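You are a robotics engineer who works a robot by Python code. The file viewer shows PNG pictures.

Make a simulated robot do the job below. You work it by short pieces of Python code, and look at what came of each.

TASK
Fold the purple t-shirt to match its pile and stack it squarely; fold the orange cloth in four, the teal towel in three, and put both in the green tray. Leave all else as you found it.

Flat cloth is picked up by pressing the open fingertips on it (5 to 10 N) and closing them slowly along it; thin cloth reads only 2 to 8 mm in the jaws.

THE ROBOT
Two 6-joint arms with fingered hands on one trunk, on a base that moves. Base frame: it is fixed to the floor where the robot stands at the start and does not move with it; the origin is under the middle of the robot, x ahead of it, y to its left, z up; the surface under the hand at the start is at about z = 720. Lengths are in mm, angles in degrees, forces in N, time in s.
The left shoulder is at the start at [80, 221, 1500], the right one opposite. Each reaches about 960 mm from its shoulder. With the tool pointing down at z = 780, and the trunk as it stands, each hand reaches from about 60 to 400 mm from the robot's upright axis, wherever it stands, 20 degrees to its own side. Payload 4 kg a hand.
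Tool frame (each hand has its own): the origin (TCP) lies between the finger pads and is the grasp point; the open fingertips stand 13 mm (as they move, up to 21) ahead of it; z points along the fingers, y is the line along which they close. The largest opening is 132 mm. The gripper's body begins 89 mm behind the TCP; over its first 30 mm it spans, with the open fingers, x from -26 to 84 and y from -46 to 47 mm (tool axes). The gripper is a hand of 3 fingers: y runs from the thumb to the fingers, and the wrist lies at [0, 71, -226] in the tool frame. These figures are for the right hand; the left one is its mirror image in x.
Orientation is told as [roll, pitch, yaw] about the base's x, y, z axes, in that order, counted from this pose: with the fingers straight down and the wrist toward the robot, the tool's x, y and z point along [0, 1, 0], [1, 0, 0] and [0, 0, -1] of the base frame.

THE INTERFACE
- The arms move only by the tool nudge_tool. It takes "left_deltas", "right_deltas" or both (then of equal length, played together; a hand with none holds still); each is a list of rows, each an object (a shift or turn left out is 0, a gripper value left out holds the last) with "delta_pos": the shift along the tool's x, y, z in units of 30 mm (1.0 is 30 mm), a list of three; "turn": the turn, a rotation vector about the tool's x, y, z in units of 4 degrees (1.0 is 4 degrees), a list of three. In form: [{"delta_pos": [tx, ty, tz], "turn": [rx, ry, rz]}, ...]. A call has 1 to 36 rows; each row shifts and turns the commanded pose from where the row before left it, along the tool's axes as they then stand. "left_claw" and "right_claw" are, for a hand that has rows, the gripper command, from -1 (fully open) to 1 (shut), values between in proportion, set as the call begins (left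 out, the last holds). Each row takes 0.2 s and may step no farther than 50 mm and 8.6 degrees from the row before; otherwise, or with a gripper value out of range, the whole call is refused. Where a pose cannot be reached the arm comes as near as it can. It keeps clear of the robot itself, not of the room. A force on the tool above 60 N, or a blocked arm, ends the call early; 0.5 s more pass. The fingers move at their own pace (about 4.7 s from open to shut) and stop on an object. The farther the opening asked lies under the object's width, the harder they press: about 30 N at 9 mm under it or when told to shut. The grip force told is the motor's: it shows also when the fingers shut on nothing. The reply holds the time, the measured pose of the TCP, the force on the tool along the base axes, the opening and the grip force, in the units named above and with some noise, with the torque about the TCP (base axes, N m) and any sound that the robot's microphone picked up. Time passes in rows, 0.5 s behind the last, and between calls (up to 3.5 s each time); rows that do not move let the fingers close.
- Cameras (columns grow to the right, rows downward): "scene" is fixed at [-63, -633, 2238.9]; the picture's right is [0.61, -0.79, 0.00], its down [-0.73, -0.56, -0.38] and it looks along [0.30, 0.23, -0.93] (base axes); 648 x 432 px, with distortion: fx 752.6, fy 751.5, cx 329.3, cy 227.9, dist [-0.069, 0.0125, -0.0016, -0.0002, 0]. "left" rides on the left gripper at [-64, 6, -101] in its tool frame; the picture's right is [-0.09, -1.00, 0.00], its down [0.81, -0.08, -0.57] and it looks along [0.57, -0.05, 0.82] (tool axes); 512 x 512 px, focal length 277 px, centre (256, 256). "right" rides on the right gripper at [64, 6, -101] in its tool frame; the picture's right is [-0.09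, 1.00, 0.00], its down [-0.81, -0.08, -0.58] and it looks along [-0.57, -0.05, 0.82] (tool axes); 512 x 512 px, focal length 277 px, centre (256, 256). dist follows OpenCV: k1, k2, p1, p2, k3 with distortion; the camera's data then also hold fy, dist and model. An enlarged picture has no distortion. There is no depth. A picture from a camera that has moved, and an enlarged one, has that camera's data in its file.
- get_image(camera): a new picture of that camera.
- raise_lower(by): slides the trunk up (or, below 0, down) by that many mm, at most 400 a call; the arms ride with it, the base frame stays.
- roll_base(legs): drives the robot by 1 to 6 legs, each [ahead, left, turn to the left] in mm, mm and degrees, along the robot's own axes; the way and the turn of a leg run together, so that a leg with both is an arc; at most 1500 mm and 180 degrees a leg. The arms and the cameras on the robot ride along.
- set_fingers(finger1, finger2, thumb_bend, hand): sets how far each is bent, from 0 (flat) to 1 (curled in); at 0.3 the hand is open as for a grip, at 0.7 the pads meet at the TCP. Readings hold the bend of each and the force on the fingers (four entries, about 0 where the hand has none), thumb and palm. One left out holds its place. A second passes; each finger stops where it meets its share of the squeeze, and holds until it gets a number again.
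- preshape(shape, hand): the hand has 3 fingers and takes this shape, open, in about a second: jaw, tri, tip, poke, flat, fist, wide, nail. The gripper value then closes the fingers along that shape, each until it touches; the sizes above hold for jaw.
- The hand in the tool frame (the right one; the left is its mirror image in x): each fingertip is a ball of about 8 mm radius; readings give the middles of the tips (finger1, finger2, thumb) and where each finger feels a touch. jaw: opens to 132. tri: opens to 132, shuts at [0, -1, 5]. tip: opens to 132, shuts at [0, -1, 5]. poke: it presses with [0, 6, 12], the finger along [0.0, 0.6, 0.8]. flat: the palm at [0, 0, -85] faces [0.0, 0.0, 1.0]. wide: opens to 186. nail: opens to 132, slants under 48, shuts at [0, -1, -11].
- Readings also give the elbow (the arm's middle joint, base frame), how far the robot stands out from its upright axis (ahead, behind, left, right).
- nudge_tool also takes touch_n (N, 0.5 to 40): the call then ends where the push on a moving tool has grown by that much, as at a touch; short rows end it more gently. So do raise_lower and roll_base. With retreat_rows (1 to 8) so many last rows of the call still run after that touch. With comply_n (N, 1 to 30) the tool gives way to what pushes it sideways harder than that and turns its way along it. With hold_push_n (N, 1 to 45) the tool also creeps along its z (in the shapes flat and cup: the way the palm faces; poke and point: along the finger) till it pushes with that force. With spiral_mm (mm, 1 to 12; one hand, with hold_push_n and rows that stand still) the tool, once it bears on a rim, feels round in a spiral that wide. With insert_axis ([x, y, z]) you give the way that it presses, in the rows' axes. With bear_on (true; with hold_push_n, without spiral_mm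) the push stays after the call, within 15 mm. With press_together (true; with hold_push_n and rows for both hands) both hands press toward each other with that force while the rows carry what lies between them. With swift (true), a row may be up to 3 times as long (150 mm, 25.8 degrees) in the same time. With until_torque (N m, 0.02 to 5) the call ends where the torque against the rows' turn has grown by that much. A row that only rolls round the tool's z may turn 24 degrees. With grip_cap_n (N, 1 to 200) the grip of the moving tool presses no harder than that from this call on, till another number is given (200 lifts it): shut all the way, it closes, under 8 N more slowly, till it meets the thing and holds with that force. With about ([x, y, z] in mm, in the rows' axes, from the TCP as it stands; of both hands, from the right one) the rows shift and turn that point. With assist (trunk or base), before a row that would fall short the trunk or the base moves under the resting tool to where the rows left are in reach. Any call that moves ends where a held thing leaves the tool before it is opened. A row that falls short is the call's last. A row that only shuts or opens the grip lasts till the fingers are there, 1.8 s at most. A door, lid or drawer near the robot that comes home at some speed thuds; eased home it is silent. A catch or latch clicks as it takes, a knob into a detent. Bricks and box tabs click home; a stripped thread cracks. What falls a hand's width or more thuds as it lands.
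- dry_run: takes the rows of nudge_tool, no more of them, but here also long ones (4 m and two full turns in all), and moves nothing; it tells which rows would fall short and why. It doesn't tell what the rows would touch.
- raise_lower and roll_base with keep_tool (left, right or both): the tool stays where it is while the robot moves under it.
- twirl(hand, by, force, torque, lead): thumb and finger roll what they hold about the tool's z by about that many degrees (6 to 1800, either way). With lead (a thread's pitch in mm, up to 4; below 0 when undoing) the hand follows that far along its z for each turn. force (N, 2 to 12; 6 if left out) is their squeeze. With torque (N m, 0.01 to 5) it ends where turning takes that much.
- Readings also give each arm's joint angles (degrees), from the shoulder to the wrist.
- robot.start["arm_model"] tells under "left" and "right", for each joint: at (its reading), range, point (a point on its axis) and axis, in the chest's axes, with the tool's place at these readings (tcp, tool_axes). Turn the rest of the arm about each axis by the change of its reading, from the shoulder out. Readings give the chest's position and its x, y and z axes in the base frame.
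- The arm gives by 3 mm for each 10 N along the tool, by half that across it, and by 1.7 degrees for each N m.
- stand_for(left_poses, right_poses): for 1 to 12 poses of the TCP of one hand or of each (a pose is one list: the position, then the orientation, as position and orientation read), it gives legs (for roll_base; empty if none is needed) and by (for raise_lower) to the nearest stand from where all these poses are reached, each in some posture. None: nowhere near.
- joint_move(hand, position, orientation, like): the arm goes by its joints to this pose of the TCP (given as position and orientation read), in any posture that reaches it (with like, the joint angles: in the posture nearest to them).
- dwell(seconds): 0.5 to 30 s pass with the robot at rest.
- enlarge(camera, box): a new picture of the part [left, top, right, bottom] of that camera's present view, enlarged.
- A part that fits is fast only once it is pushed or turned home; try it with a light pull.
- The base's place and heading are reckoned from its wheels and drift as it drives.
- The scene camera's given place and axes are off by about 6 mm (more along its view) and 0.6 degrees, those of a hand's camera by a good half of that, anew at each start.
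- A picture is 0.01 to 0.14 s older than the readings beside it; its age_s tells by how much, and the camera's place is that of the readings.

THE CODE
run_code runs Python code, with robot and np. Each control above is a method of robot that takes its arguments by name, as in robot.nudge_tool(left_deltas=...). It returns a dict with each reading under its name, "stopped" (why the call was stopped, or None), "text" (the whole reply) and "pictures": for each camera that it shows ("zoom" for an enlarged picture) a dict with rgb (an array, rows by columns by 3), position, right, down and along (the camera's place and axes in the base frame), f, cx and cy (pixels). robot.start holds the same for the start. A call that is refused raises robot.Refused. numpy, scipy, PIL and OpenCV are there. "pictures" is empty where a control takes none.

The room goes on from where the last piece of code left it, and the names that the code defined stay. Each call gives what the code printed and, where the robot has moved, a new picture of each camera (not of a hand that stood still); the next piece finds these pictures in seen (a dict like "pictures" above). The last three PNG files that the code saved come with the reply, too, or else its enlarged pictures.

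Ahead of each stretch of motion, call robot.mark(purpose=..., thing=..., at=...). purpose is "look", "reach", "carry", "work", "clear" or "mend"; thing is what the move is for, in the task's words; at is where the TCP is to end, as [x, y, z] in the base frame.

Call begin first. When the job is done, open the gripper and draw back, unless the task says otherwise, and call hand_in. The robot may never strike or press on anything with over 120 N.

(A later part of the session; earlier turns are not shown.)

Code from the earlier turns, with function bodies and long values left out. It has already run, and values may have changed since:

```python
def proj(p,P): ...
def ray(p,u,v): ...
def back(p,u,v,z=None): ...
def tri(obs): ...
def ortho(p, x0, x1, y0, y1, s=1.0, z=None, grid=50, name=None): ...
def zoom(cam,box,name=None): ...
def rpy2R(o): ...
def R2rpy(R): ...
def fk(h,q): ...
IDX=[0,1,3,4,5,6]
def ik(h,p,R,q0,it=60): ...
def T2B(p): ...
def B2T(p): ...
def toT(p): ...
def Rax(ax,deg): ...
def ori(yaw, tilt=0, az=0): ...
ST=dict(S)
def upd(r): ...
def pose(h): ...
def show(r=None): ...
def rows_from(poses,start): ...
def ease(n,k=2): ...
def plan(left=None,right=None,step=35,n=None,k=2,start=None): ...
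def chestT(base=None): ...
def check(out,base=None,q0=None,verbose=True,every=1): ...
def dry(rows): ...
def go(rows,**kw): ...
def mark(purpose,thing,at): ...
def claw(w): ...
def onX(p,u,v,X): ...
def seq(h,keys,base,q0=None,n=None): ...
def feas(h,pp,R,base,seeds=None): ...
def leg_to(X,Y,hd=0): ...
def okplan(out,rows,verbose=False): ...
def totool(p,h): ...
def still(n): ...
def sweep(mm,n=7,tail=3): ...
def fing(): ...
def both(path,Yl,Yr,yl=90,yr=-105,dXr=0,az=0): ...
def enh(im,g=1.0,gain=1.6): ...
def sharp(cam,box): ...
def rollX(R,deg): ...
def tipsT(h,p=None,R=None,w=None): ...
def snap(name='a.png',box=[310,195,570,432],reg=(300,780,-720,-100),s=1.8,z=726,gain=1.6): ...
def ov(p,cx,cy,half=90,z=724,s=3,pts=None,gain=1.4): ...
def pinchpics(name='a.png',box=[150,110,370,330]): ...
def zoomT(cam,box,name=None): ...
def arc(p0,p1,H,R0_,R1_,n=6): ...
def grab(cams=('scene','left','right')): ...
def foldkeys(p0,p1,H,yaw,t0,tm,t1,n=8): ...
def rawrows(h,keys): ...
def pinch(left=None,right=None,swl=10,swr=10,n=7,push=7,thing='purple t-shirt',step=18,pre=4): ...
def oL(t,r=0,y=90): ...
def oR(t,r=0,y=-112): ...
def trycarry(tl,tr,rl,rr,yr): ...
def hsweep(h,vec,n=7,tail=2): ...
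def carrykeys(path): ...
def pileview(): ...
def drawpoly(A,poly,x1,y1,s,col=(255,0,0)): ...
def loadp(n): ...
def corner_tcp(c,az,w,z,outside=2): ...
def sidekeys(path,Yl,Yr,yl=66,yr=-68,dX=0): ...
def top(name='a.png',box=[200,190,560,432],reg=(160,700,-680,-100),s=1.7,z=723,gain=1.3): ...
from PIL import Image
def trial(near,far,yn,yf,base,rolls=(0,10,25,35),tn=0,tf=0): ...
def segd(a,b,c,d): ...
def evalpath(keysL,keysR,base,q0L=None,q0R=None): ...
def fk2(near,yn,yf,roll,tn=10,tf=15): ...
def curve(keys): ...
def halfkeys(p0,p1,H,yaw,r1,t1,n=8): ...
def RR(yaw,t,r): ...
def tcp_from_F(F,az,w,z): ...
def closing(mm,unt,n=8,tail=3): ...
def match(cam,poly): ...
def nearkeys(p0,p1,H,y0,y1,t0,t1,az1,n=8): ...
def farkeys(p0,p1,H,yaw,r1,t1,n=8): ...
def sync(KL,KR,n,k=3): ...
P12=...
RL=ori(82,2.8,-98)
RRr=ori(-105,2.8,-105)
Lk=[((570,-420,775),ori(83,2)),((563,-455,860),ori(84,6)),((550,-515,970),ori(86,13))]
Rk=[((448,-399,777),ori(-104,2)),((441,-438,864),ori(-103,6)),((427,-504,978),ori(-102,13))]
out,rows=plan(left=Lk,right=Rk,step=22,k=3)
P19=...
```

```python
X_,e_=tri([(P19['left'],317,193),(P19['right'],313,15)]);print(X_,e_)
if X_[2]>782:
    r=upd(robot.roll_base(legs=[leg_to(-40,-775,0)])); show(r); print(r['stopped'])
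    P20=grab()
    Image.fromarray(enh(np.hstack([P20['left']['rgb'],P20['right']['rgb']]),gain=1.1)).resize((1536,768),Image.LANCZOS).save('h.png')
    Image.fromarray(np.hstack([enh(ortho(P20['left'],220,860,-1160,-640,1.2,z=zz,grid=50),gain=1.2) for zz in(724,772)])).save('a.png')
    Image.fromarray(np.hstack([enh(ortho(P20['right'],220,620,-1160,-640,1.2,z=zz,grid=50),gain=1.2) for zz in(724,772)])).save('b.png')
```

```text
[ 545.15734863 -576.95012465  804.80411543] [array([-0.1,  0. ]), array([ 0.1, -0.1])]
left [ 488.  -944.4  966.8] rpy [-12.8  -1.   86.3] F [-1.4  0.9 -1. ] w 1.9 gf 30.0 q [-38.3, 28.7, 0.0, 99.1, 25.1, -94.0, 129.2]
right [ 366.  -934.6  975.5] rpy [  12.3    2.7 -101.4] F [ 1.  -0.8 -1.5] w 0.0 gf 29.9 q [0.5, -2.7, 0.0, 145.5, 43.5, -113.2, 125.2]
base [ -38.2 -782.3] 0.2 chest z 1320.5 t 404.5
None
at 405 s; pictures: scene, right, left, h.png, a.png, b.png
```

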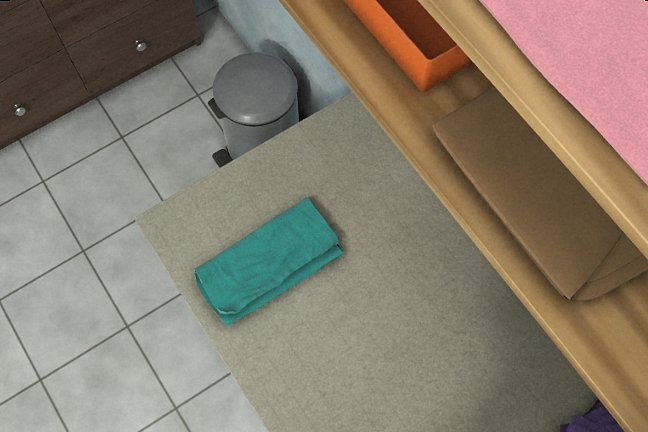

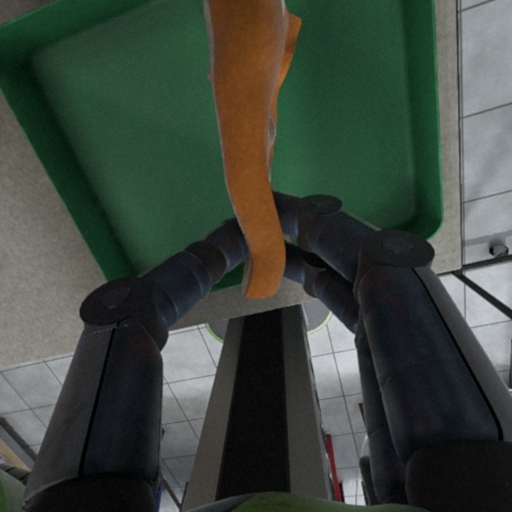

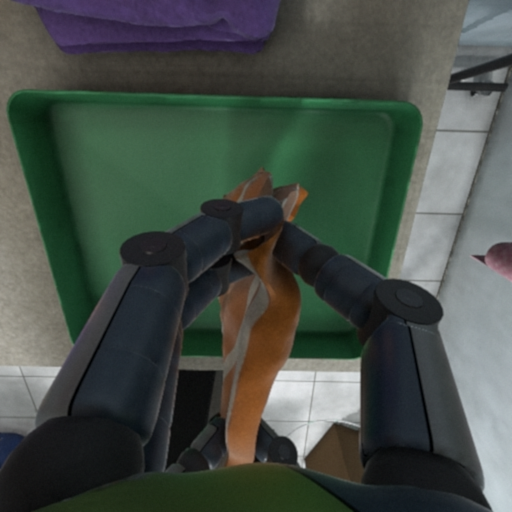

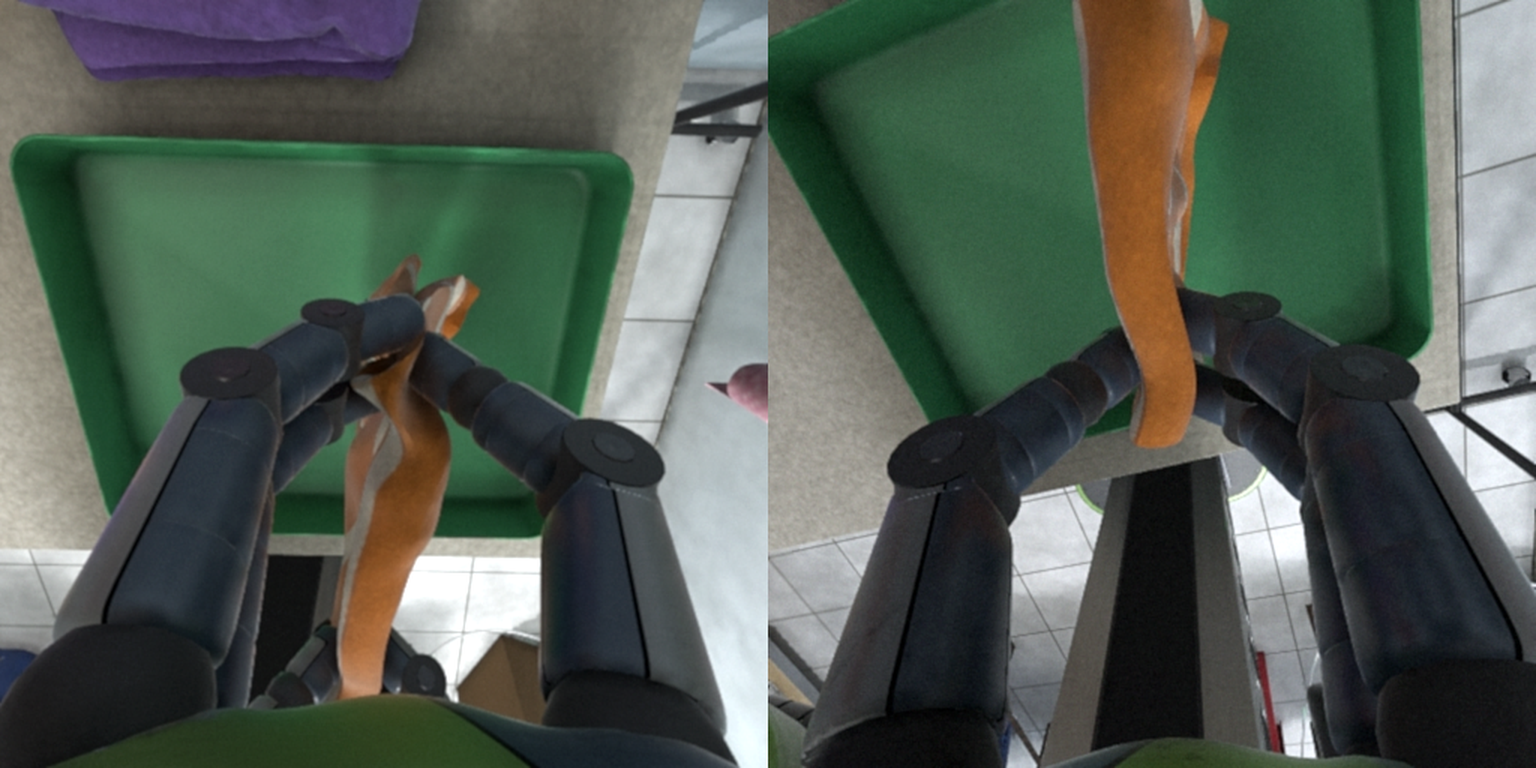

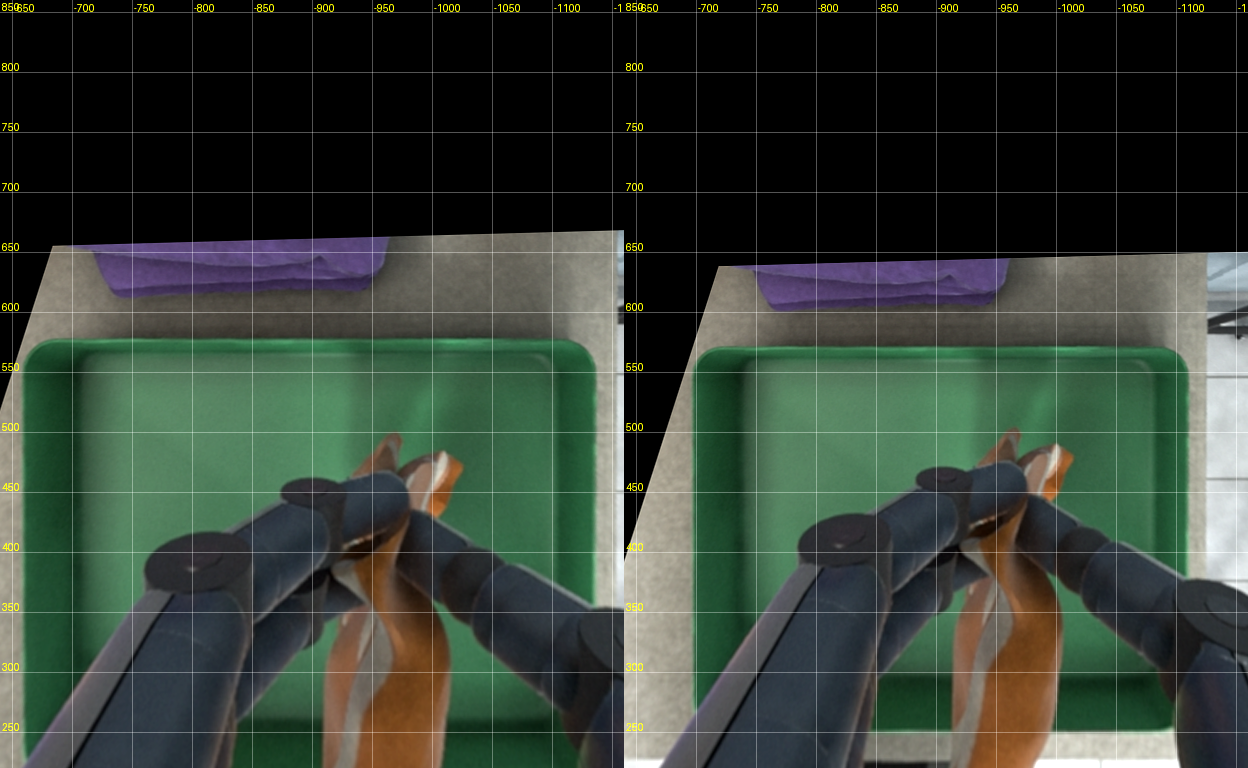

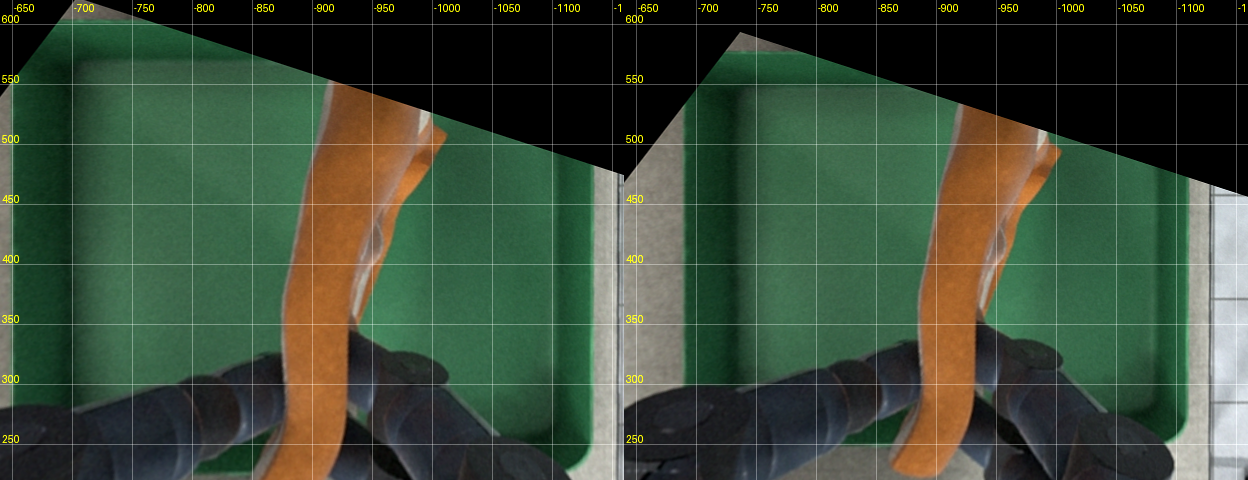

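```python
zz_=zoomT('left',[392,180,512,330],'a.png')
for zq in(1000,800,600,400,200): print(zq,np.round(back(P20['left'],473,256,zq)))
path=[(-1000,958,13,-6),(-1045,932,12,-12),(-1072,910,11,-16),(-1058,885,9,-19),(-1010,840,6,-23),(-958,790,3,-26),(-920,753,2,-27)]
Lk=[((480,Y-5,z_-4*(z_-753)/200),rollX(ori(86,t),r_)) for Y,z_,t,r_ in path]
Rk=[((358,Y+5,z_+4*(z_-753)/200),rollX(ori(-101,t),r_)) for Y,z_,t,r_ in path]
out,rows=plan(left=Lk,right=Rk,step=18,k=3)
ok=okplan(out,rows,True)
top('b.png',box=[160,170,370,345],reg=(160,560,-230,50),s=2.5,z=732,gain=1.5);
```

```text
1000 [  498. -1011.  1000.]
800 [  421. -1184.   800.]
600 [  343. -1356.   600.]
400 [  265. -1529.   400.]
200 [  188. -1701.   200.]
l 0 [ 487. -949.  967.] q [-39.  29.  98.  25. -93. 129.] e 0.1 elb [ 210. -693. 1011.] wr [ 442. -877. 1187.]
l 3 [ 481. -987.  959.] q [-41.  29.  95.  26. -87. 130.] e 0.3 elb [ 205. -702. 1013.] wr [ 435. -901. 1174.]
l 6 [  480. -1035.   939.] q [-43.  30.  88.  29. -77. 129.] e 0.0 elb [ 203. -710. 1016.] wr [ 437. -927. 1145.]
l 9 [  480. -1077.   907.] q [-44.  31.  80.  35. -66. 126.] e 0.0 elb [ 202. -716. 1018.] wr [ 442. -948. 1102.]
l 12 [  480. -1047.   866.] q [-40.  26.  79.  45. -63. 118.] e 0.0 elb [ 192. -685.  999.] wr [ 454. -903. 1051.]
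l 15 [  480. -1007.   831.] q [-35.  21.  79.  53. -64. 111.] e 0.0 elb [ 181. -657.  985.] wr [ 463. -853. 1009.]
l 18 [ 480. -969.  795.] q [-30.  18.  77.  60. -65. 103.] e 0.0 elb [ 174. -636.  976.] wr [ 472. -808.  968.]
l 21 [ 480. -934.  762.] q [-26.  16.  73.  65. -67.  96.] e 0.2 elb [ 168. -621.  971.] wr [ 476. -770.  932.]
l 23 [ 480. -925.  753.] q [-25.  16.  72.  66. -68.  94.] e 0.0 elb [ 167. -618.  970.] wr [ 477. -760.  922.]
r 0 [ 365. -939.  975.] q [   2.   -3.  145.   44. -114.  124.] e 0.1 elb [   64. -1002.   944.] wr [  302. -1007.  1193.]
r 2 [ 361. -961.  972.] q [   5.   -3.  145.   44. -115.  121.] e 5.7 elb [   59. -1003.   944.] wr [  298. -1021.  1192.]
r 3 [ 359. -978.  967.] q [   7.   -4.  146.   43. -115.  118.] e 13.1 elb [   55. -1003.   944.] wr [  295. -1032.  1189.]
r 4 [ 358. -995.  962.] q [   9.   -4.  145.   42. -115.  115.] e 18.8 elb [   52. -1003.   944.] wr [  294. -1041.  1185.]
r 5 [  358. -1010.   955.] q [  11.   -5.  144.   41. -115.  111.] e 23.3 elb [   50. -1003.   944.] wr [  295. -1049.  1180.]
r 6 [  358. -1026.   946.] q [  12.   -5.  143.   39. -115.  108.] e 24.3 elb [   45. -1002.   944.] wr [  296. -1057.  1172.]
r 7 [  358. -1040.   935.] q [  14.   -6.  142.   37. -115.  104.] e 23.1 elb [   40. -1001.   944.] wr [  298. -1063.  1163.]
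r 8 [  358. -1058.   925.] q [  16.   -7.  141.   34. -115.  100.] e 22.4 elb [   37. -1000.   944.] wr [  300. -1072.  1154.]
r 9 [  358. -1067.   913.] q [  16.   -8.  139.   31. -115.   98.] e 15.6 elb [  31. -998.  944.] wr [  302. -1073.  1142.]
r 12 [  358. -1037.   870.] q [   5.  -11.  134.   22. -110.  101.] e 0.0 elb [   8. -998.  945.] wr [  314. -1024.  1102.]
r 15 [ 358. -997.  834.] q [  -6.  -12.  129.   15. -103.  108.] e 0.0 elb [    2. -1005.   946.] wr [ 323. -972. 1066.]
r 18 [ 358. -959.  797.] q [-15. -11. 121.  11. -97. 115.] e 0.0 elb [    9. -1010.   945.] wr [ 331. -924. 1029.]
r 21 [ 358. -924.  762.] q [-21. -10. 114.   9. -92. 121.] e 0.2 elb [   19. -1011.   945.] wr [ 335. -885.  994.]
r 23 [ 358. -915.  753.] q [-23.  -9. 112.   8. -90. 122.] e 0.0 elb [   23. -1010.   944.] wr [ 337. -875.  985.]
rows 24 ik err 24.3 max joint step 3.9 dry: right hand would fall short: row 4, 5, 7 (row 4: joint 3, 5 at its end (1 is at the shoulder); short by 18.0 mm and 2.0 degrees; another posture of the arm reaches the last pose; with assist the robot looks for a place from which the rows are in reach)
at 408 s; pictures: scene, a.png, b.png
```

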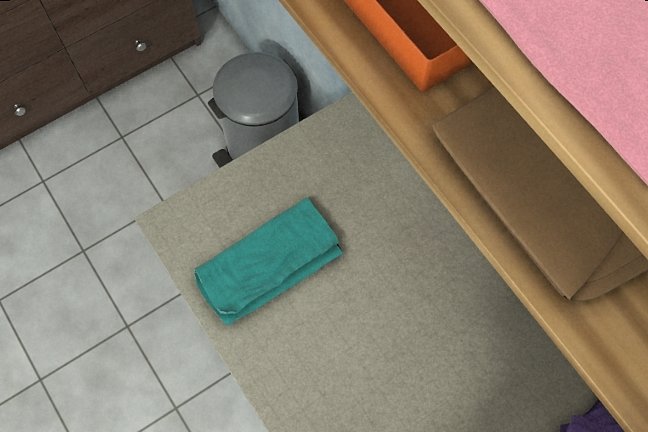

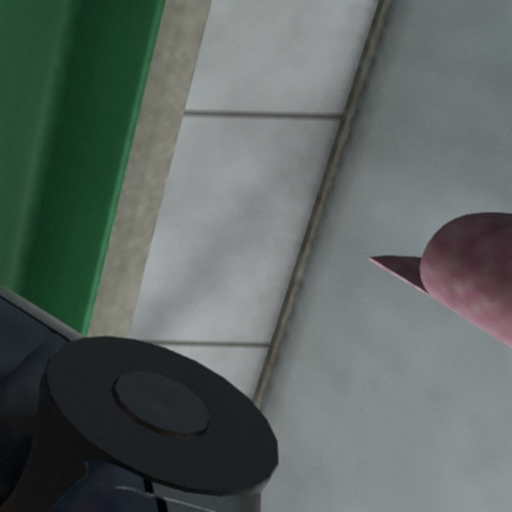

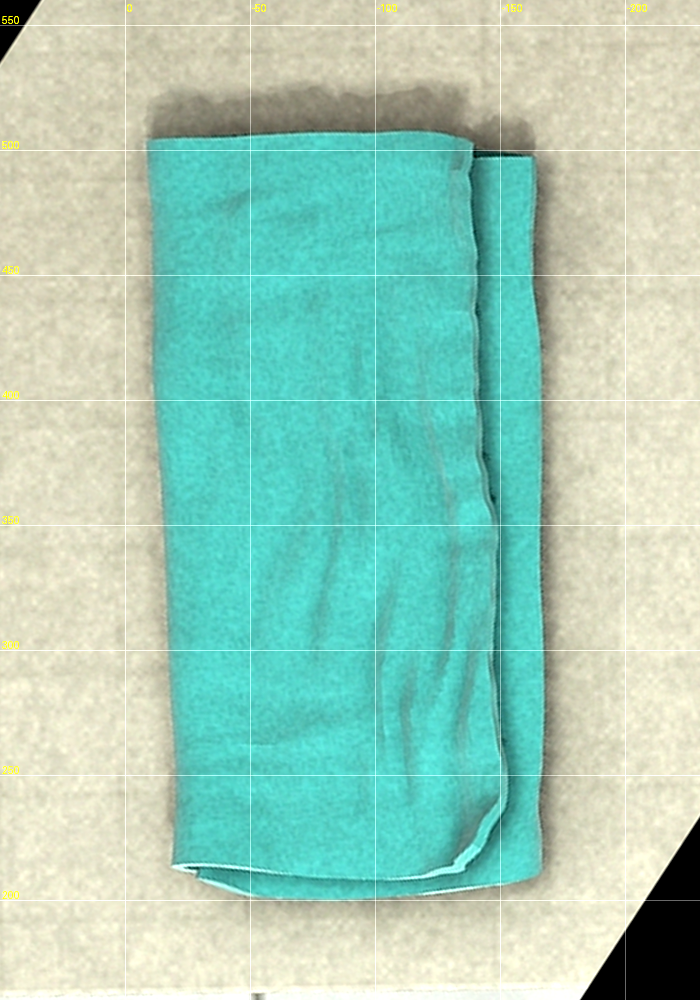

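```python
path=[(-995,955,19,0),(-1042,930,22,0),(-1072,908,22,-2),(-1058,884,18,-8),(-1010,840,11,-16),(-958,790,5,-23),(-920,753,2,-26)]
Lk=[((480,Y-5,z_-4*(z_-753)/200),rollX(ori(86,t),r_)) for Y,z_,t,r_ in path]
Rk=[((358,Y+5,z_+4*(z_-753)/200),rollX(ori(-101,t),r_)) for Y,z_,t,r_ in path]
out,rows=plan(left=Lk,right=Rk,step=20,k=3)
ok=okplan(out,rows,True)
```

```text
l 0 [ 487. -949.  966.] q [-39.  29.  98.  25. -93. 129.] e 0.1 elb [ 209. -694. 1011.] wr [ 440. -879. 1187.]
l 3 [ 480. -991.  954.] q [-44.  29.  95.  19. -86. 129.] e 0.0 elb [ 196. -709. 1011.] wr [ 415. -921. 1170.]
l 6 [  480. -1043.   929.] q [-49.  31.  86.  14. -76. 129.] e 0.0 elb [ 189. -730. 1019.] wr [ 401. -973. 1140.]
l 9 [  480. -1072.   893.] q [-49.  31.  79.  19. -66. 128.] e 0.0 elb [ 189. -730. 1019.] wr [ 408. -982. 1099.]
l 12 [  480. -1032.   853.] q [-42.  24.  82.  34. -63. 121.] e 0.0 elb [ 181. -686.  994.] wr [ 433. -913. 1051.]
l 15 [ 480. -988.  813.] q [-35.  19.  81.  49. -64. 111.] e 0.0 elb [ 172. -651.  979.] wr [ 454. -847. 1001.]
l 18 [ 480. -946.  773.] q [-28.  17.  76.  60. -66. 100.] e 0.0 elb [ 168. -627.  972.] wr [ 471. -789.  949.]
l 21 [ 480. -925.  753.] q [-25.  16.  73.  64. -68.  95.] e 0.1 elb [ 168. -619.  971.] wr [ 477. -763.  925.]
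r 0 [ 365. -939.  975.] q [   2.   -3.  145.   44. -113.  124.] e 0.1 elb [   60. -1002.   944.] wr [  300. -1009.  1191.]
r 3 [ 358. -982.  962.] q [  12.   -9.  147.   48. -112.  112.] e 0.0 elb [  24. -997.  944.] wr [  276. -1051.  1173.]
r 6 [  358. -1034.   935.] q [  25.  -12.  143.   53. -111.   97.] e 0.0 elb [   4. -983.  946.] wr [  262. -1103.  1140.]
r 9 [  358. -1061.   898.] q [  26.  -14.  138.   46. -110.   89.] e 0.0 elb [  -4. -979.  947.] wr [  269. -1111.  1111.]
r 12 [  358. -1021.   856.] q [   9.  -16.  135.   30. -102.   97.] e 0.0 elb [ -21. -992.  949.] wr [  293. -1038.  1083.]
r 15 [ 358. -978.  815.] q [ -7. -14. 127.  18. -96. 107.] e 0.0 elb [  -14. -1008.   948.] wr [ 314. -969. 1047.]
r 18 [ 358. -936.  774.] q [-18. -11. 118.  11. -92. 118.] e 0.0 elb [    8. -1012.   945.] wr [ 330. -907. 1007.]
r 21 [ 358. -915.  753.] q [-22.  -9. 112.   9. -90. 122.] e 0.0 elb [   21. -1010.   944.] wr [ 337. -879.  986.]
rows 22 ik err 0.3 max joint step 6.2 dry: every row is in reach
at 408 s; pictures: scene
```

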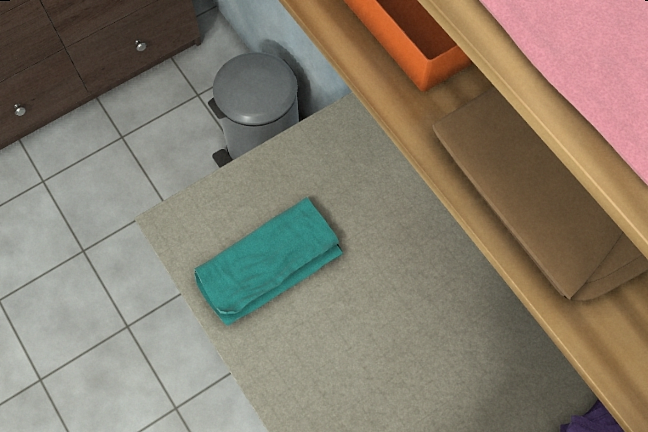

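```python
path=[(-985,942,18,0),(-1032,920,21,0),(-1066,914,22,-2),(-1056,886,18,-8),(-1008,840,11,-16),(-956,790,5,-23),(-918,754,2,-26)]
Lk=[((480,Y-5,z_-4*(z_-753)/200),rollX(ori(86,t),r_)) for Y,z_,t,r_ in path]
Rk=[((358,Y+5,z_+4*(z_-753)/200),rollX(ori(-101,t),r_)) for Y,z_,t,r_ in path]
out,rows=plan(left=Lk,right=Rk,step=18,k=3)
if okplan(out,rows):
    mark('carry','orange cloth',(480,-923,754))
    r=go(rows)
    P21=grab()
    Image.fromarray(enh(np.hstack([P21['left']['rgb'],P21['right']['rgb']]),gain=1.3)).resize((1536,768),Image.LANCZOS).save('h.png')
    Image.fromarray(np.hstack([enh(ortho(P21[c],250,600,-1130,-800,1.8,z=728,grid=50),gain=1.4) for c in('left','right')])).save('a.png')
```

```text
rows 24 ik err 0.3 max joint step 6.0 dry: every row is in reach
left [ 479.7 -922.6  753.5] rpy [-4.  25.9 85.8] F [-1.8  0.1 -0.7] w 1.9 gf 30.4 q [-25.0, 15.2, 0.0, 74.0, 64.3, -67.8, 95.5]
right [ 358.6 -912.   754.3] rpy [   7.2  -24.9 -101.9] F [ 1.1 -2.3  1. ] w 0.1 gf 29.7 q [-23.0, -9.4, 0.0, 113.0, 9.2, -90.0, 122.3]
base [ -38.2 -782.3] 0.2 chest z 1320.5 t 412.9
at 413 s; pictures: scene, right, left, h.png, a.png
```

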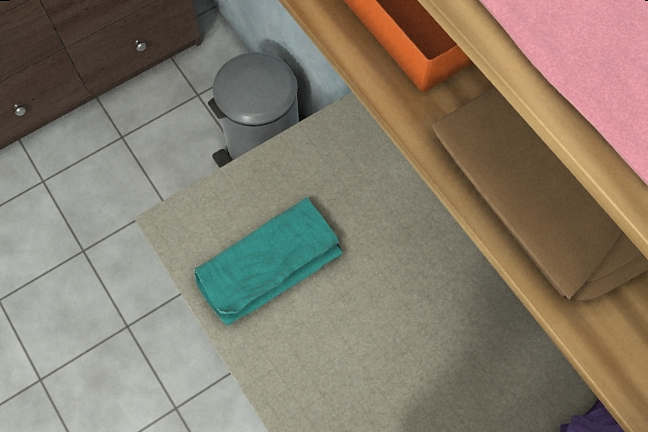

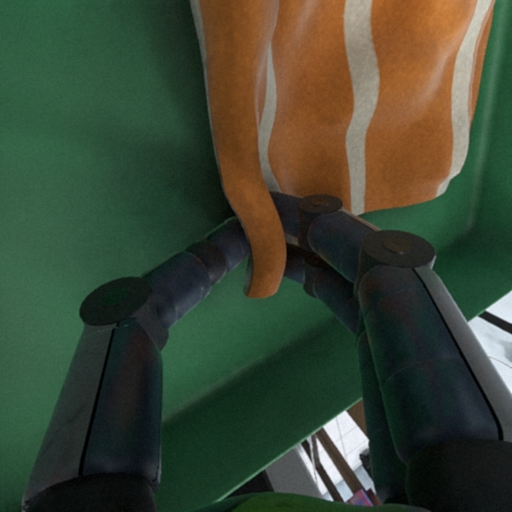

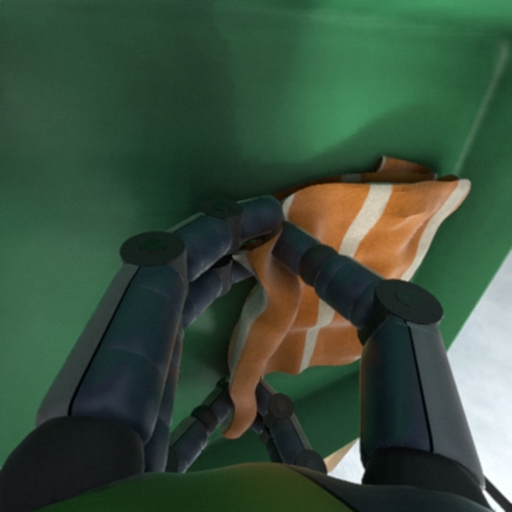

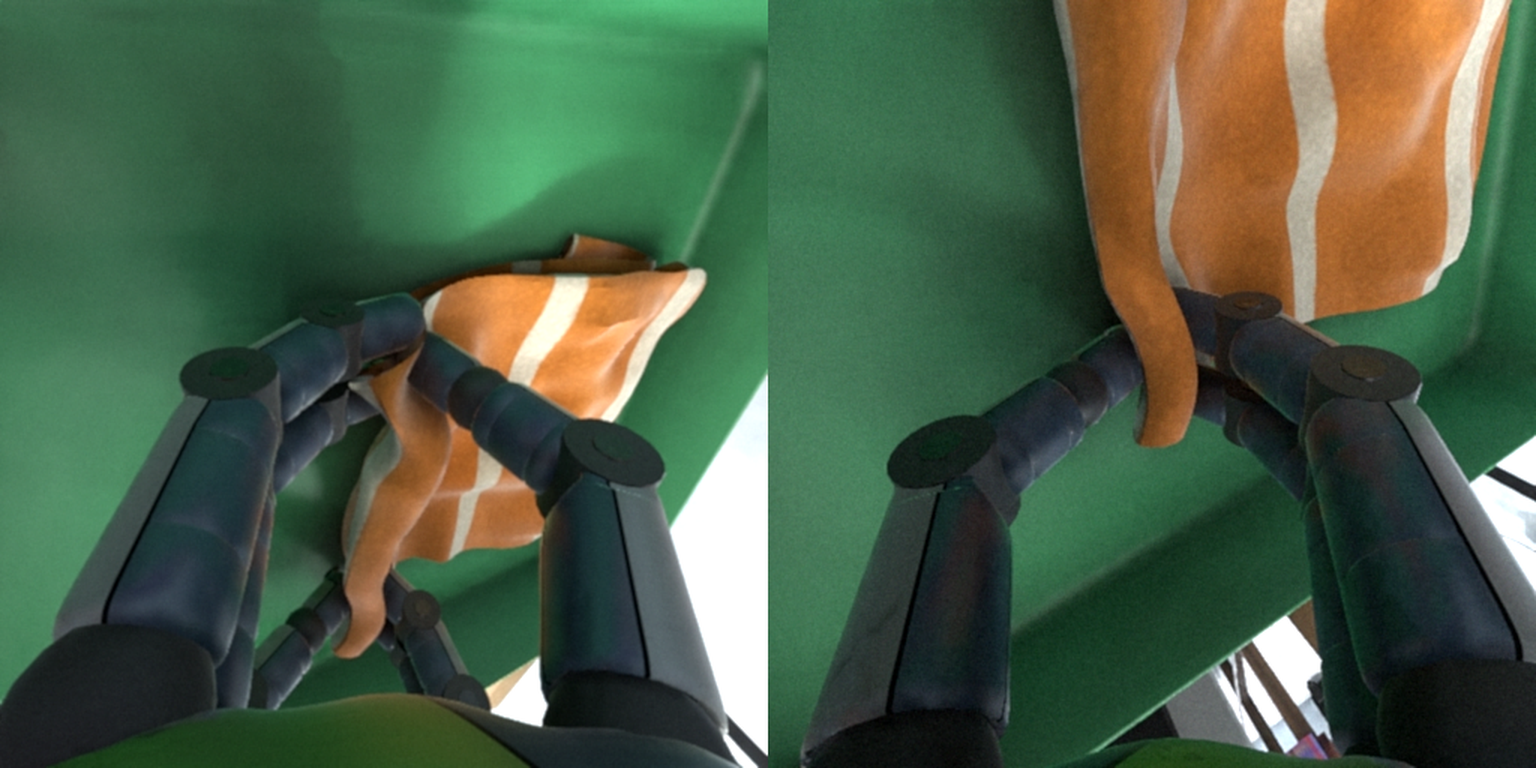

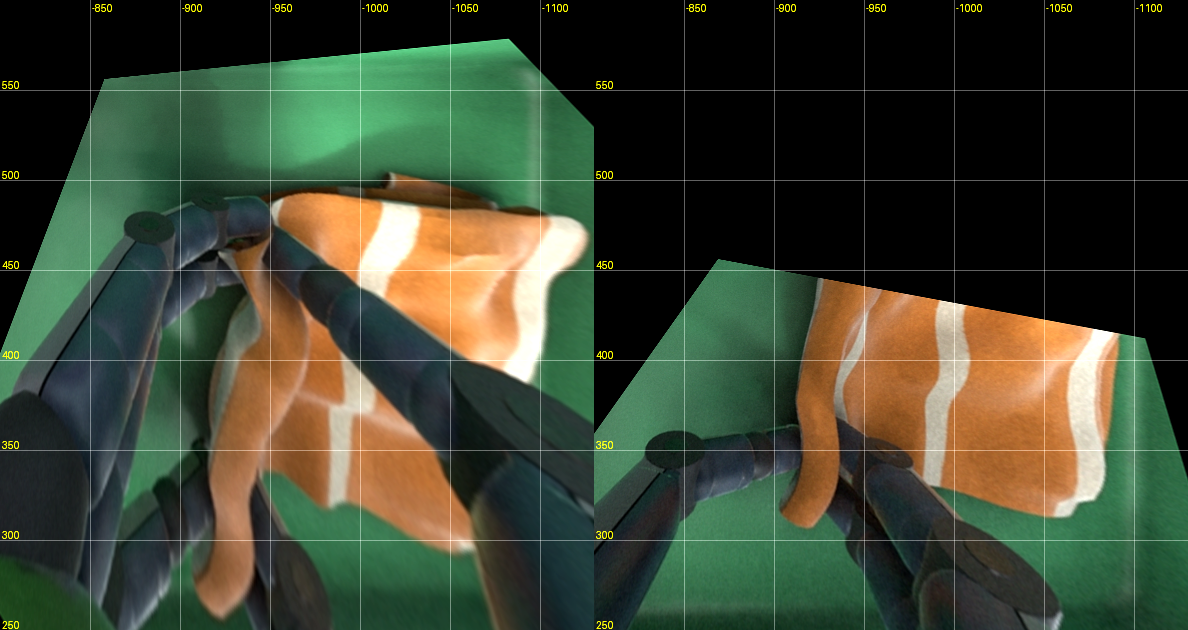

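```python
def ork(path):
    return ([((480,Y-5,z_-4*(z_-753)/200),rollX(ori(86,t),r_)) for Y,z_,t,r_ in path],
            [((358,Y+5,z_+4*(z_-753)/200),rollX(ori(-101,t),r_)) for Y,z_,t,r_ in path])
up=[(-950,900,8,-16),(-1005,975,17,-4),(-1070,992,22,3),(-1122,985,24,6)]
Lk,Rk=ork(up)
print(evalpath(Lk,Rk,(-38,-782,0.2,1400),list(ST['left_joint angles']),list(ST['right_joint angles'])))
dn=[(-1124,952,23,5),(-1088,922,20,0),(-1038,878,15,-8),(-982,815,8,-18),(-942,772,4,-24),(-914,754,2,-26)]
print(evalpath(*ork(dn),(-38,-782,0.2,1400)))
mark('mend','orange cloth',(480,-1127,980))
r=upd(robot.raise_lower(by=80)); show(r)
out,rows=plan(left=Lk,right=Rk,step=22,k=3)
if okplan(out,rows,True):
    r=go(rows)
    P22=grab()
    Image.fromarray(enh(np.hstack([P22['left']['rgb'],P22['right']['rgb']]),gain=1.3)).resize((1536,768),Image.LANCZOS).save('h.png')
```

```text
(np.float64(15.8), 112, 0)
(np.float64(3.2), 113, 0)
left [ 479.7 -921.7  832.7] rpy [-4.  25.8 85.8] F [-1.4 -0.  -1.3] w 1.9 gf 29.8 q [-24.9, 15.2, 0.0, 73.9, 64.3, -67.8, 95.3]
right [ 358.4 -911.9  833.5] rpy [   7.2  -24.9 -101.9] F [ 1.1 -1.9  0.3] w 0.1 gf 30.3 q [-23.0, -9.4, 0.0, 112.8, 9.2, -89.8, 122.2]
base [ -38.2 -782.3] 0.2 chest z 1401.0 t 414.3
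l 0 [ 480. -924.  837.] q [-25.  16.  74.  63. -68.  96.] e 0.1 elb [ 165. -617. 1050.] wr [ 474. -764. 1011.]
l 3 [ 480. -944.  878.] q [-31.  16.  82.  51. -68. 108.] e 0.0 elb [ 164. -631. 1052.] wr [ 460. -804. 1068.]
l 6 [ 480. -976.  933.] q [-38.  20.  88.  35. -71. 120.] e 0.0 elb [ 173. -660. 1063.] wr [ 439. -865. 1137.]
l 9 [  480. -1016.   974.] q [-45.  27.  87.  21. -74. 126.] e 0.0 elb [ 184. -702. 1084.] wr [ 417. -934. 1186.]
l 12 [  480. -1077.   987.] q [-52.  36.  75.  11. -71. 130.] e 0.0 elb [ 194. -755. 1119.] wr [  400. -1018.  1202.]
l 15 [  480. -1122.   982.] q [-56.  43.  61.   6. -65. 131.] e 0.0 elb [ 200. -791. 1152.] wr [  394. -1072.  1196.]
l 16 [  480. -1127.   980.] q [-56.  44.  59.   6. -65. 132.] e 0.1 elb [ 201. -795. 1156.] wr [  393. -1079.  1195.]
r 0 [ 358. -914.  838.] q [-22. -10. 114.  10. -90. 121.] e 0.1 elb [   19. -1009.  1025.] wr [ 335. -881. 1071.]
r 3 [ 358. -933.  881.] q [-15. -13. 124.  17. -93. 115.] e 0.0 elb [-1.000e+00 -1.012e+03  1.027e+03] wr [ 321. -925. 1114.]
r 6 [ 358. -964.  938.] q [ -2. -15. 134.  28. -99. 107.] e 0.0 elb [  -16. -1003.  1029.] wr [ 299. -989. 1165.]
r 9 [  358. -1004.   982.] q [  15.  -15.  140.   43. -106.   99.] e 0.0 elb [ -13. -986. 1029.] wr [  278. -1061.  1197.]
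r 12 [  358. -1066.   997.] q [  34.  -11.  137.   58. -114.   91.] e 0.0 elb [  12. -980. 1026.] wr [  261. -1146.  1197.]
r 13 [  358. -1086.   996.] q [  38.  -10.  135.   61. -115.   89.] e 3.4 elb [  22. -984. 1025.] wr [  258. -1170.  1193.]
r 14 [  358. -1101.   994.] q [  42.   -9.  133.   63. -115.   87.] e 10.7 elb [  29. -988. 1025.] wr [  256. -1189.  1188.]
r 15 [  358. -1112.   991.] q [  44.   -8.  132.   64. -115.   86.] e 15.0 elb [  33. -991. 1025.] wr [  254. -1201.  1184.]
r 16 [  358. -1117.   990.] q [  45.   -7.  131.   64. -115.   85.] e 17.0 elb [  35. -993. 1025.] wr [  254. -1207.  1182.]
rows 17 ik err 17.0 max joint step 6.6 dry: left hand would fall short: row 17 (row 17: the arm would meet the other arm; short by 5.0 mm and 0.0 degrees; another posture of the arm reaches the last pose; with assist the robot looks for a place from which the rows are in reach)
at 414 s; pictures: scene, right, left
```

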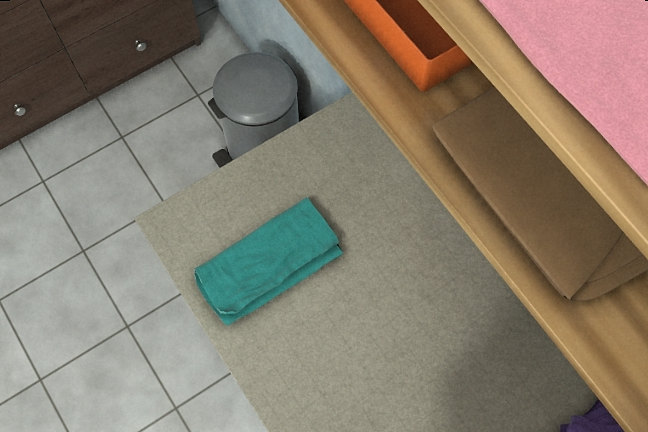

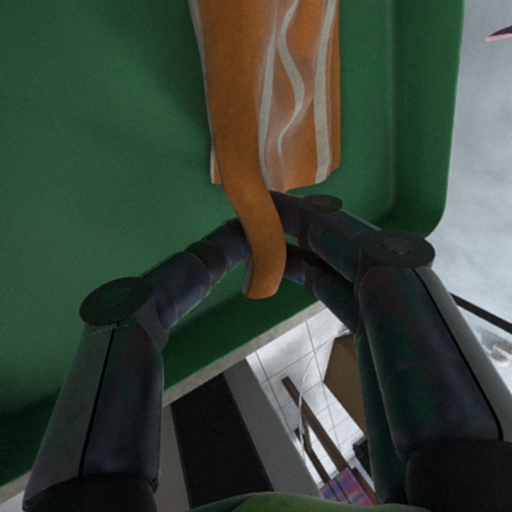

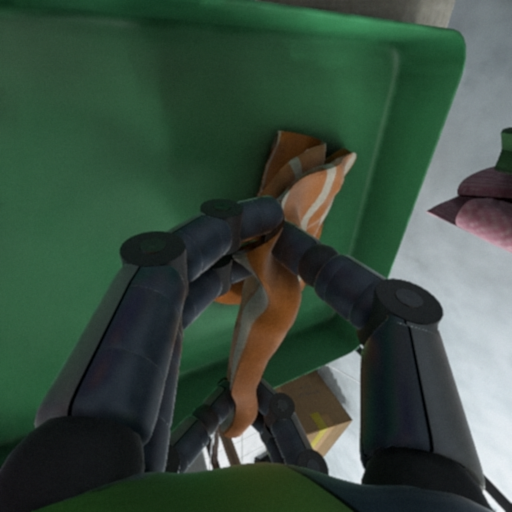

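```python
for t,r_,Y,z_ in[(30,6,-1120,980),(30,12,-1120,980),(28,0,-1120,980),(26,14,-1120,975),(34,4,-1120,980)]:
    up=[(-950,900,8,-16),(-1005,972,19,-4),(-1065,988,t-3,r_/2),(Y,z_,t,r_)]
    Lk,Rk=ork(up)
    out,rows=plan(left=Lk,right=Rk,step=22,k=3);print(t,r_,end=' ');okplan(out,rows)
```

```text
30 6 rows 17 ik err 0.3 max joint step 7.3 dry: every row is in reach
30 12 rows 17 ik err 2.9 max joint step 7.9 dry: every row is in reach
28 0 rows 17 ik err 0.2 max joint step 6.4 dry: every row is in reach
26 14 rows 17 ik err 13.2 max joint step 7.6 dry: left hand would fall short: row 17 (row 17: the arm would meet the other arm; short by 4.0 mm and 1.0 degrees; another posture of the arm reaches the last pose; with assist the robot looks for a place from which the rows are in reach)
34 4 rows 17 ik err 0.3 max joint step 7.8 dry: every row is in reach
at 414 s; pictures: scene
```

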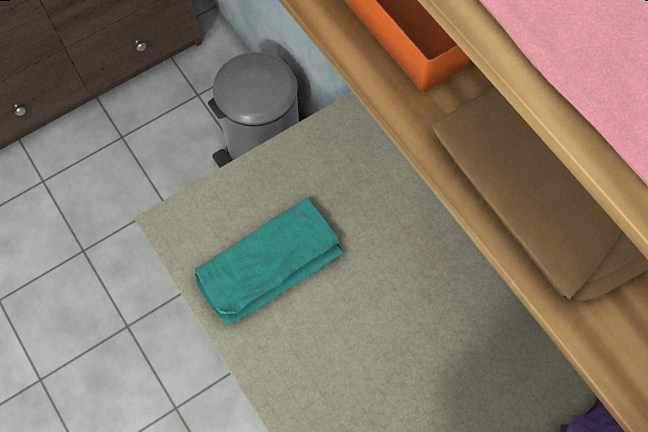

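```python
Pq=grab()
U,e_=tri([(P20['left'],473,256),(Pq['left'],428,211),(Pq['right'],486,39)]);print(U,e_)
up=[(-950,900,8,-16),(-1005,974,19,-4),(-1065,990,27,1),(-1122,982,30,3)]
Lk,Rk=ork(up)
out,rows=plan(left=Lk,right=Rk,step=20,k=3)
if U[1]<-1400 and okplan(out,rows):
    r=go(rows)
    P22=grab()
    Image.fromarray(enh(np.hstack([P22['left']['rgb'],P22['right']['rgb']]),gain=1.3)).resize((1536,768),Image.LANCZOS).save('h.png')
```

```text
[  380.18880798 -1274.12670266   694.99773578] [array([ 0. , -0.1]), array([-1.4, -0. ]), array([ 2.1, -0.7])]
at 414 s; pictures: none, as the robot has not moved
```

```python
z1=zoomT('left',[400,110,512,270]);z2=zoomT('right',[432,0,512,80])
Image.fromarray(enh(np.hstack([z1['rgb'],z2['rgb']]),gain=1.5)).save('a.png')
print(Pq['left']['position'],Pq['right']['position'])
for uv in[(511,130),(498,165),(460,185),(511,245)]:
    print(uv,[np.round(back(Pq['left'],*uv,zq)) for zq in(600,700,750,800,850)])
Image.fromarray(enh(P12['right']['rgb'][256:,200:],gain=1.0)).resize((936,768),Image.LANCZOS).save('b.png')
```

```text
[ 541.03269249 -874.93971544  924.6       ] [ 417.10535497 -883.0461952   934.1       ]
(511, 130) [array([  462., -1620.,   600.]), array([  487., -1391.,   700.]), array([  499., -1276.,   750.]), array([  511., -1161.,   800.]), array([  523., -1046.,   850.])]
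(498, 165) [array([  390., -1637.,   600.]), array([  437., -1402.,   700.]), array([  460., -1285.,   750.]), array([  483., -1167.,   800.]), array([  506., -1050.,   850.])]
(460, 185) [array([  359., -1521.,   600.]), array([  415., -1322.,   700.]), array([  443., -1223.,   750.]), array([  471., -1123.,   800.]), array([  499., -1024.,   850.])]
(511, 245) [array([  107., -1962.,   600.]), array([  240., -1627.,   700.]), array([  307., -1460.,   750.]), array([  374., -1292.,   800.]), array([  441., -1125.,   850.])]
at 414 s; pictures: a.png, b.png
```

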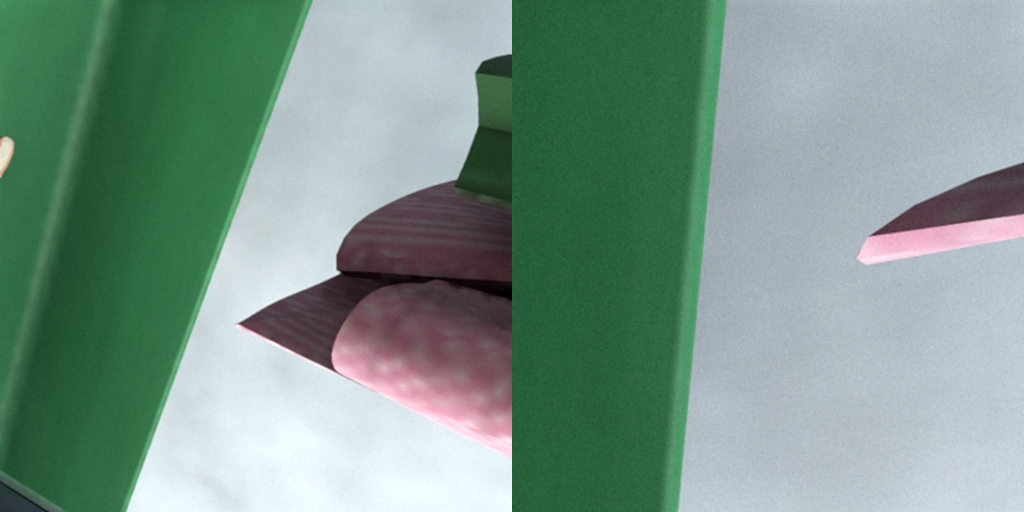

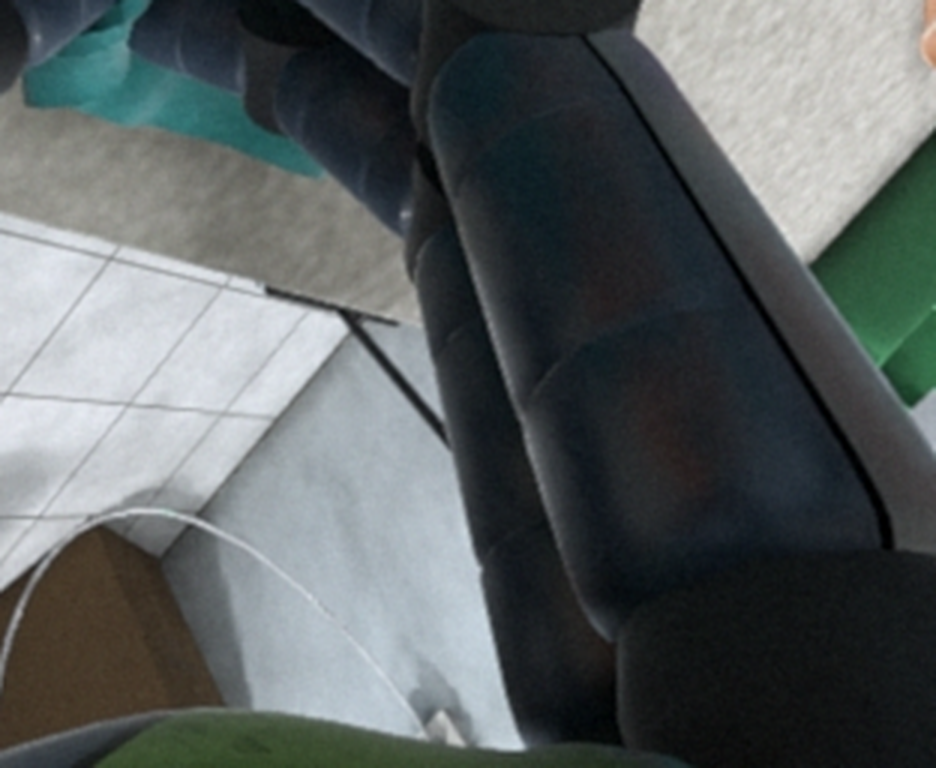

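```python
for t,r_,Y,z_ in[(34,-10,-1120,980),(38,-12,-1120,980),(42,-14,-1120,980),(36,-8,-1118,978)]:
    up=[(-950,900,10,-18),(-1005,972,24,-12),(-1065,988,t-3,r_),(Y,z_,t,r_)]
    Lk,Rk=ork(up)
    out,rows=plan(left=Lk,right=Rk,step=22,k=3);print(t,r_,end=' ');okplan(out,rows)
    res=check(out,verbose=False);print('  wrist',np.round(res['right'][-1][2][5]),'elbow',np.round(res['right'][-1][2][3]),'q',np.round(res['right'][-1][0][IDX]),'minY',min(x[2][:,1].min() for x in res['right']).round())
```

```text
34 -10 rows 17 ik err 0.2 max joint step 7.0 dry: every row is in reach
  wrist [  221. -1152.  1173.] elbow [ -19. -948. 1033.] q [  41.  -18.  138.   51. -106.   66.] minY -1152.0
38 -12 rows 17 ik err 0.3 max joint step 7.5 dry: left hand would fall short: row 12, 13 (row 12: the arm would meet the other arm; short by 7.0 mm and 1.0 degrees; the last pose is in reach with the trunk moved by -100.0 mm; with assist the robot looks for a place from which the rows are in reach)
  wrist [  208. -1148.  1165.] elbow [ -31. -935. 1037.] q [  42.  -21.  139.   51. -103.   60.] minY -1148.0
42 -14 rows 17 ik err 0.2 max joint step 8.9 dry: left hand would fall short: row 12 (row 12: the arm would meet the other arm; short by 7.0 mm and 2.0 degrees; the last pose is in reach with the trunk moved by -100.0 mm; with assist the robot looks for a place from which the rows are in reach)
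  wrist [  197. -1144.  1155.] elbow [ -41. -923. 1042.] q [  43.  -23.  139.   52. -100.   54.] minY -1144.0
36 -8 rows 16 ik err 0.3 max joint step 8.3 dry: every row is in reach
  wrist [  214. -1157.  1165.] elbow [ -21. -943. 1034.] q [  43.  -19.  137.   54. -106.   64.] minY -1157.0
at 414 s; pictures: scene
```

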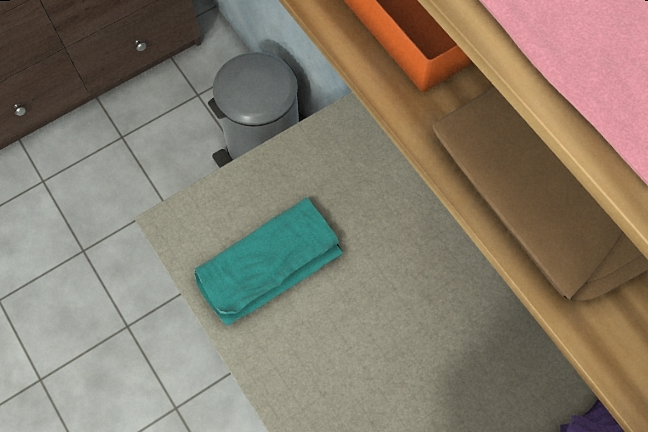

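```python
up=[(-950,900,10,-20),(-1000,965,22,-15),(-1035,985,27,-13)]
Lk,Rk=ork(up)
out,rows=plan(left=Lk,right=Rk,step=20,k=3)
if okplan(out,rows):
    r=go(rows)
    P22=grab()
    Image.fromarray(enh(np.hstack([P22['left']['rgb'],P22['right']['rgb']]),gain=1.3)).resize((1536,768),Image.LANCZOS).save('h.png')
```

```text
rows 14 ik err 0.3 max joint step 5.0 dry: every row is in reach
left [  478.9 -1041.6   982.4] rpy [-27.4  11.2  86. ] F [-3.9  2.8 -1.1] w 2.1 gf 29.3 q [-47.3, 21.0, 0.0, 92.5, 21.3, -60.0, 124.1]
right [  358.5 -1030.4   990.5] rpy [  29.   -8. -100.] F [ 2.1 -2.6 -2.1] w 0.1 gf 29.9 q [14.6, -21.2, 0.0, 145.1, 35.2, -98.4, 86.4]
base [ -38.2 -782.3] 0.2 chest z 1400.7 t 417.7
at 418 s; pictures: scene, right, left, h.png
```

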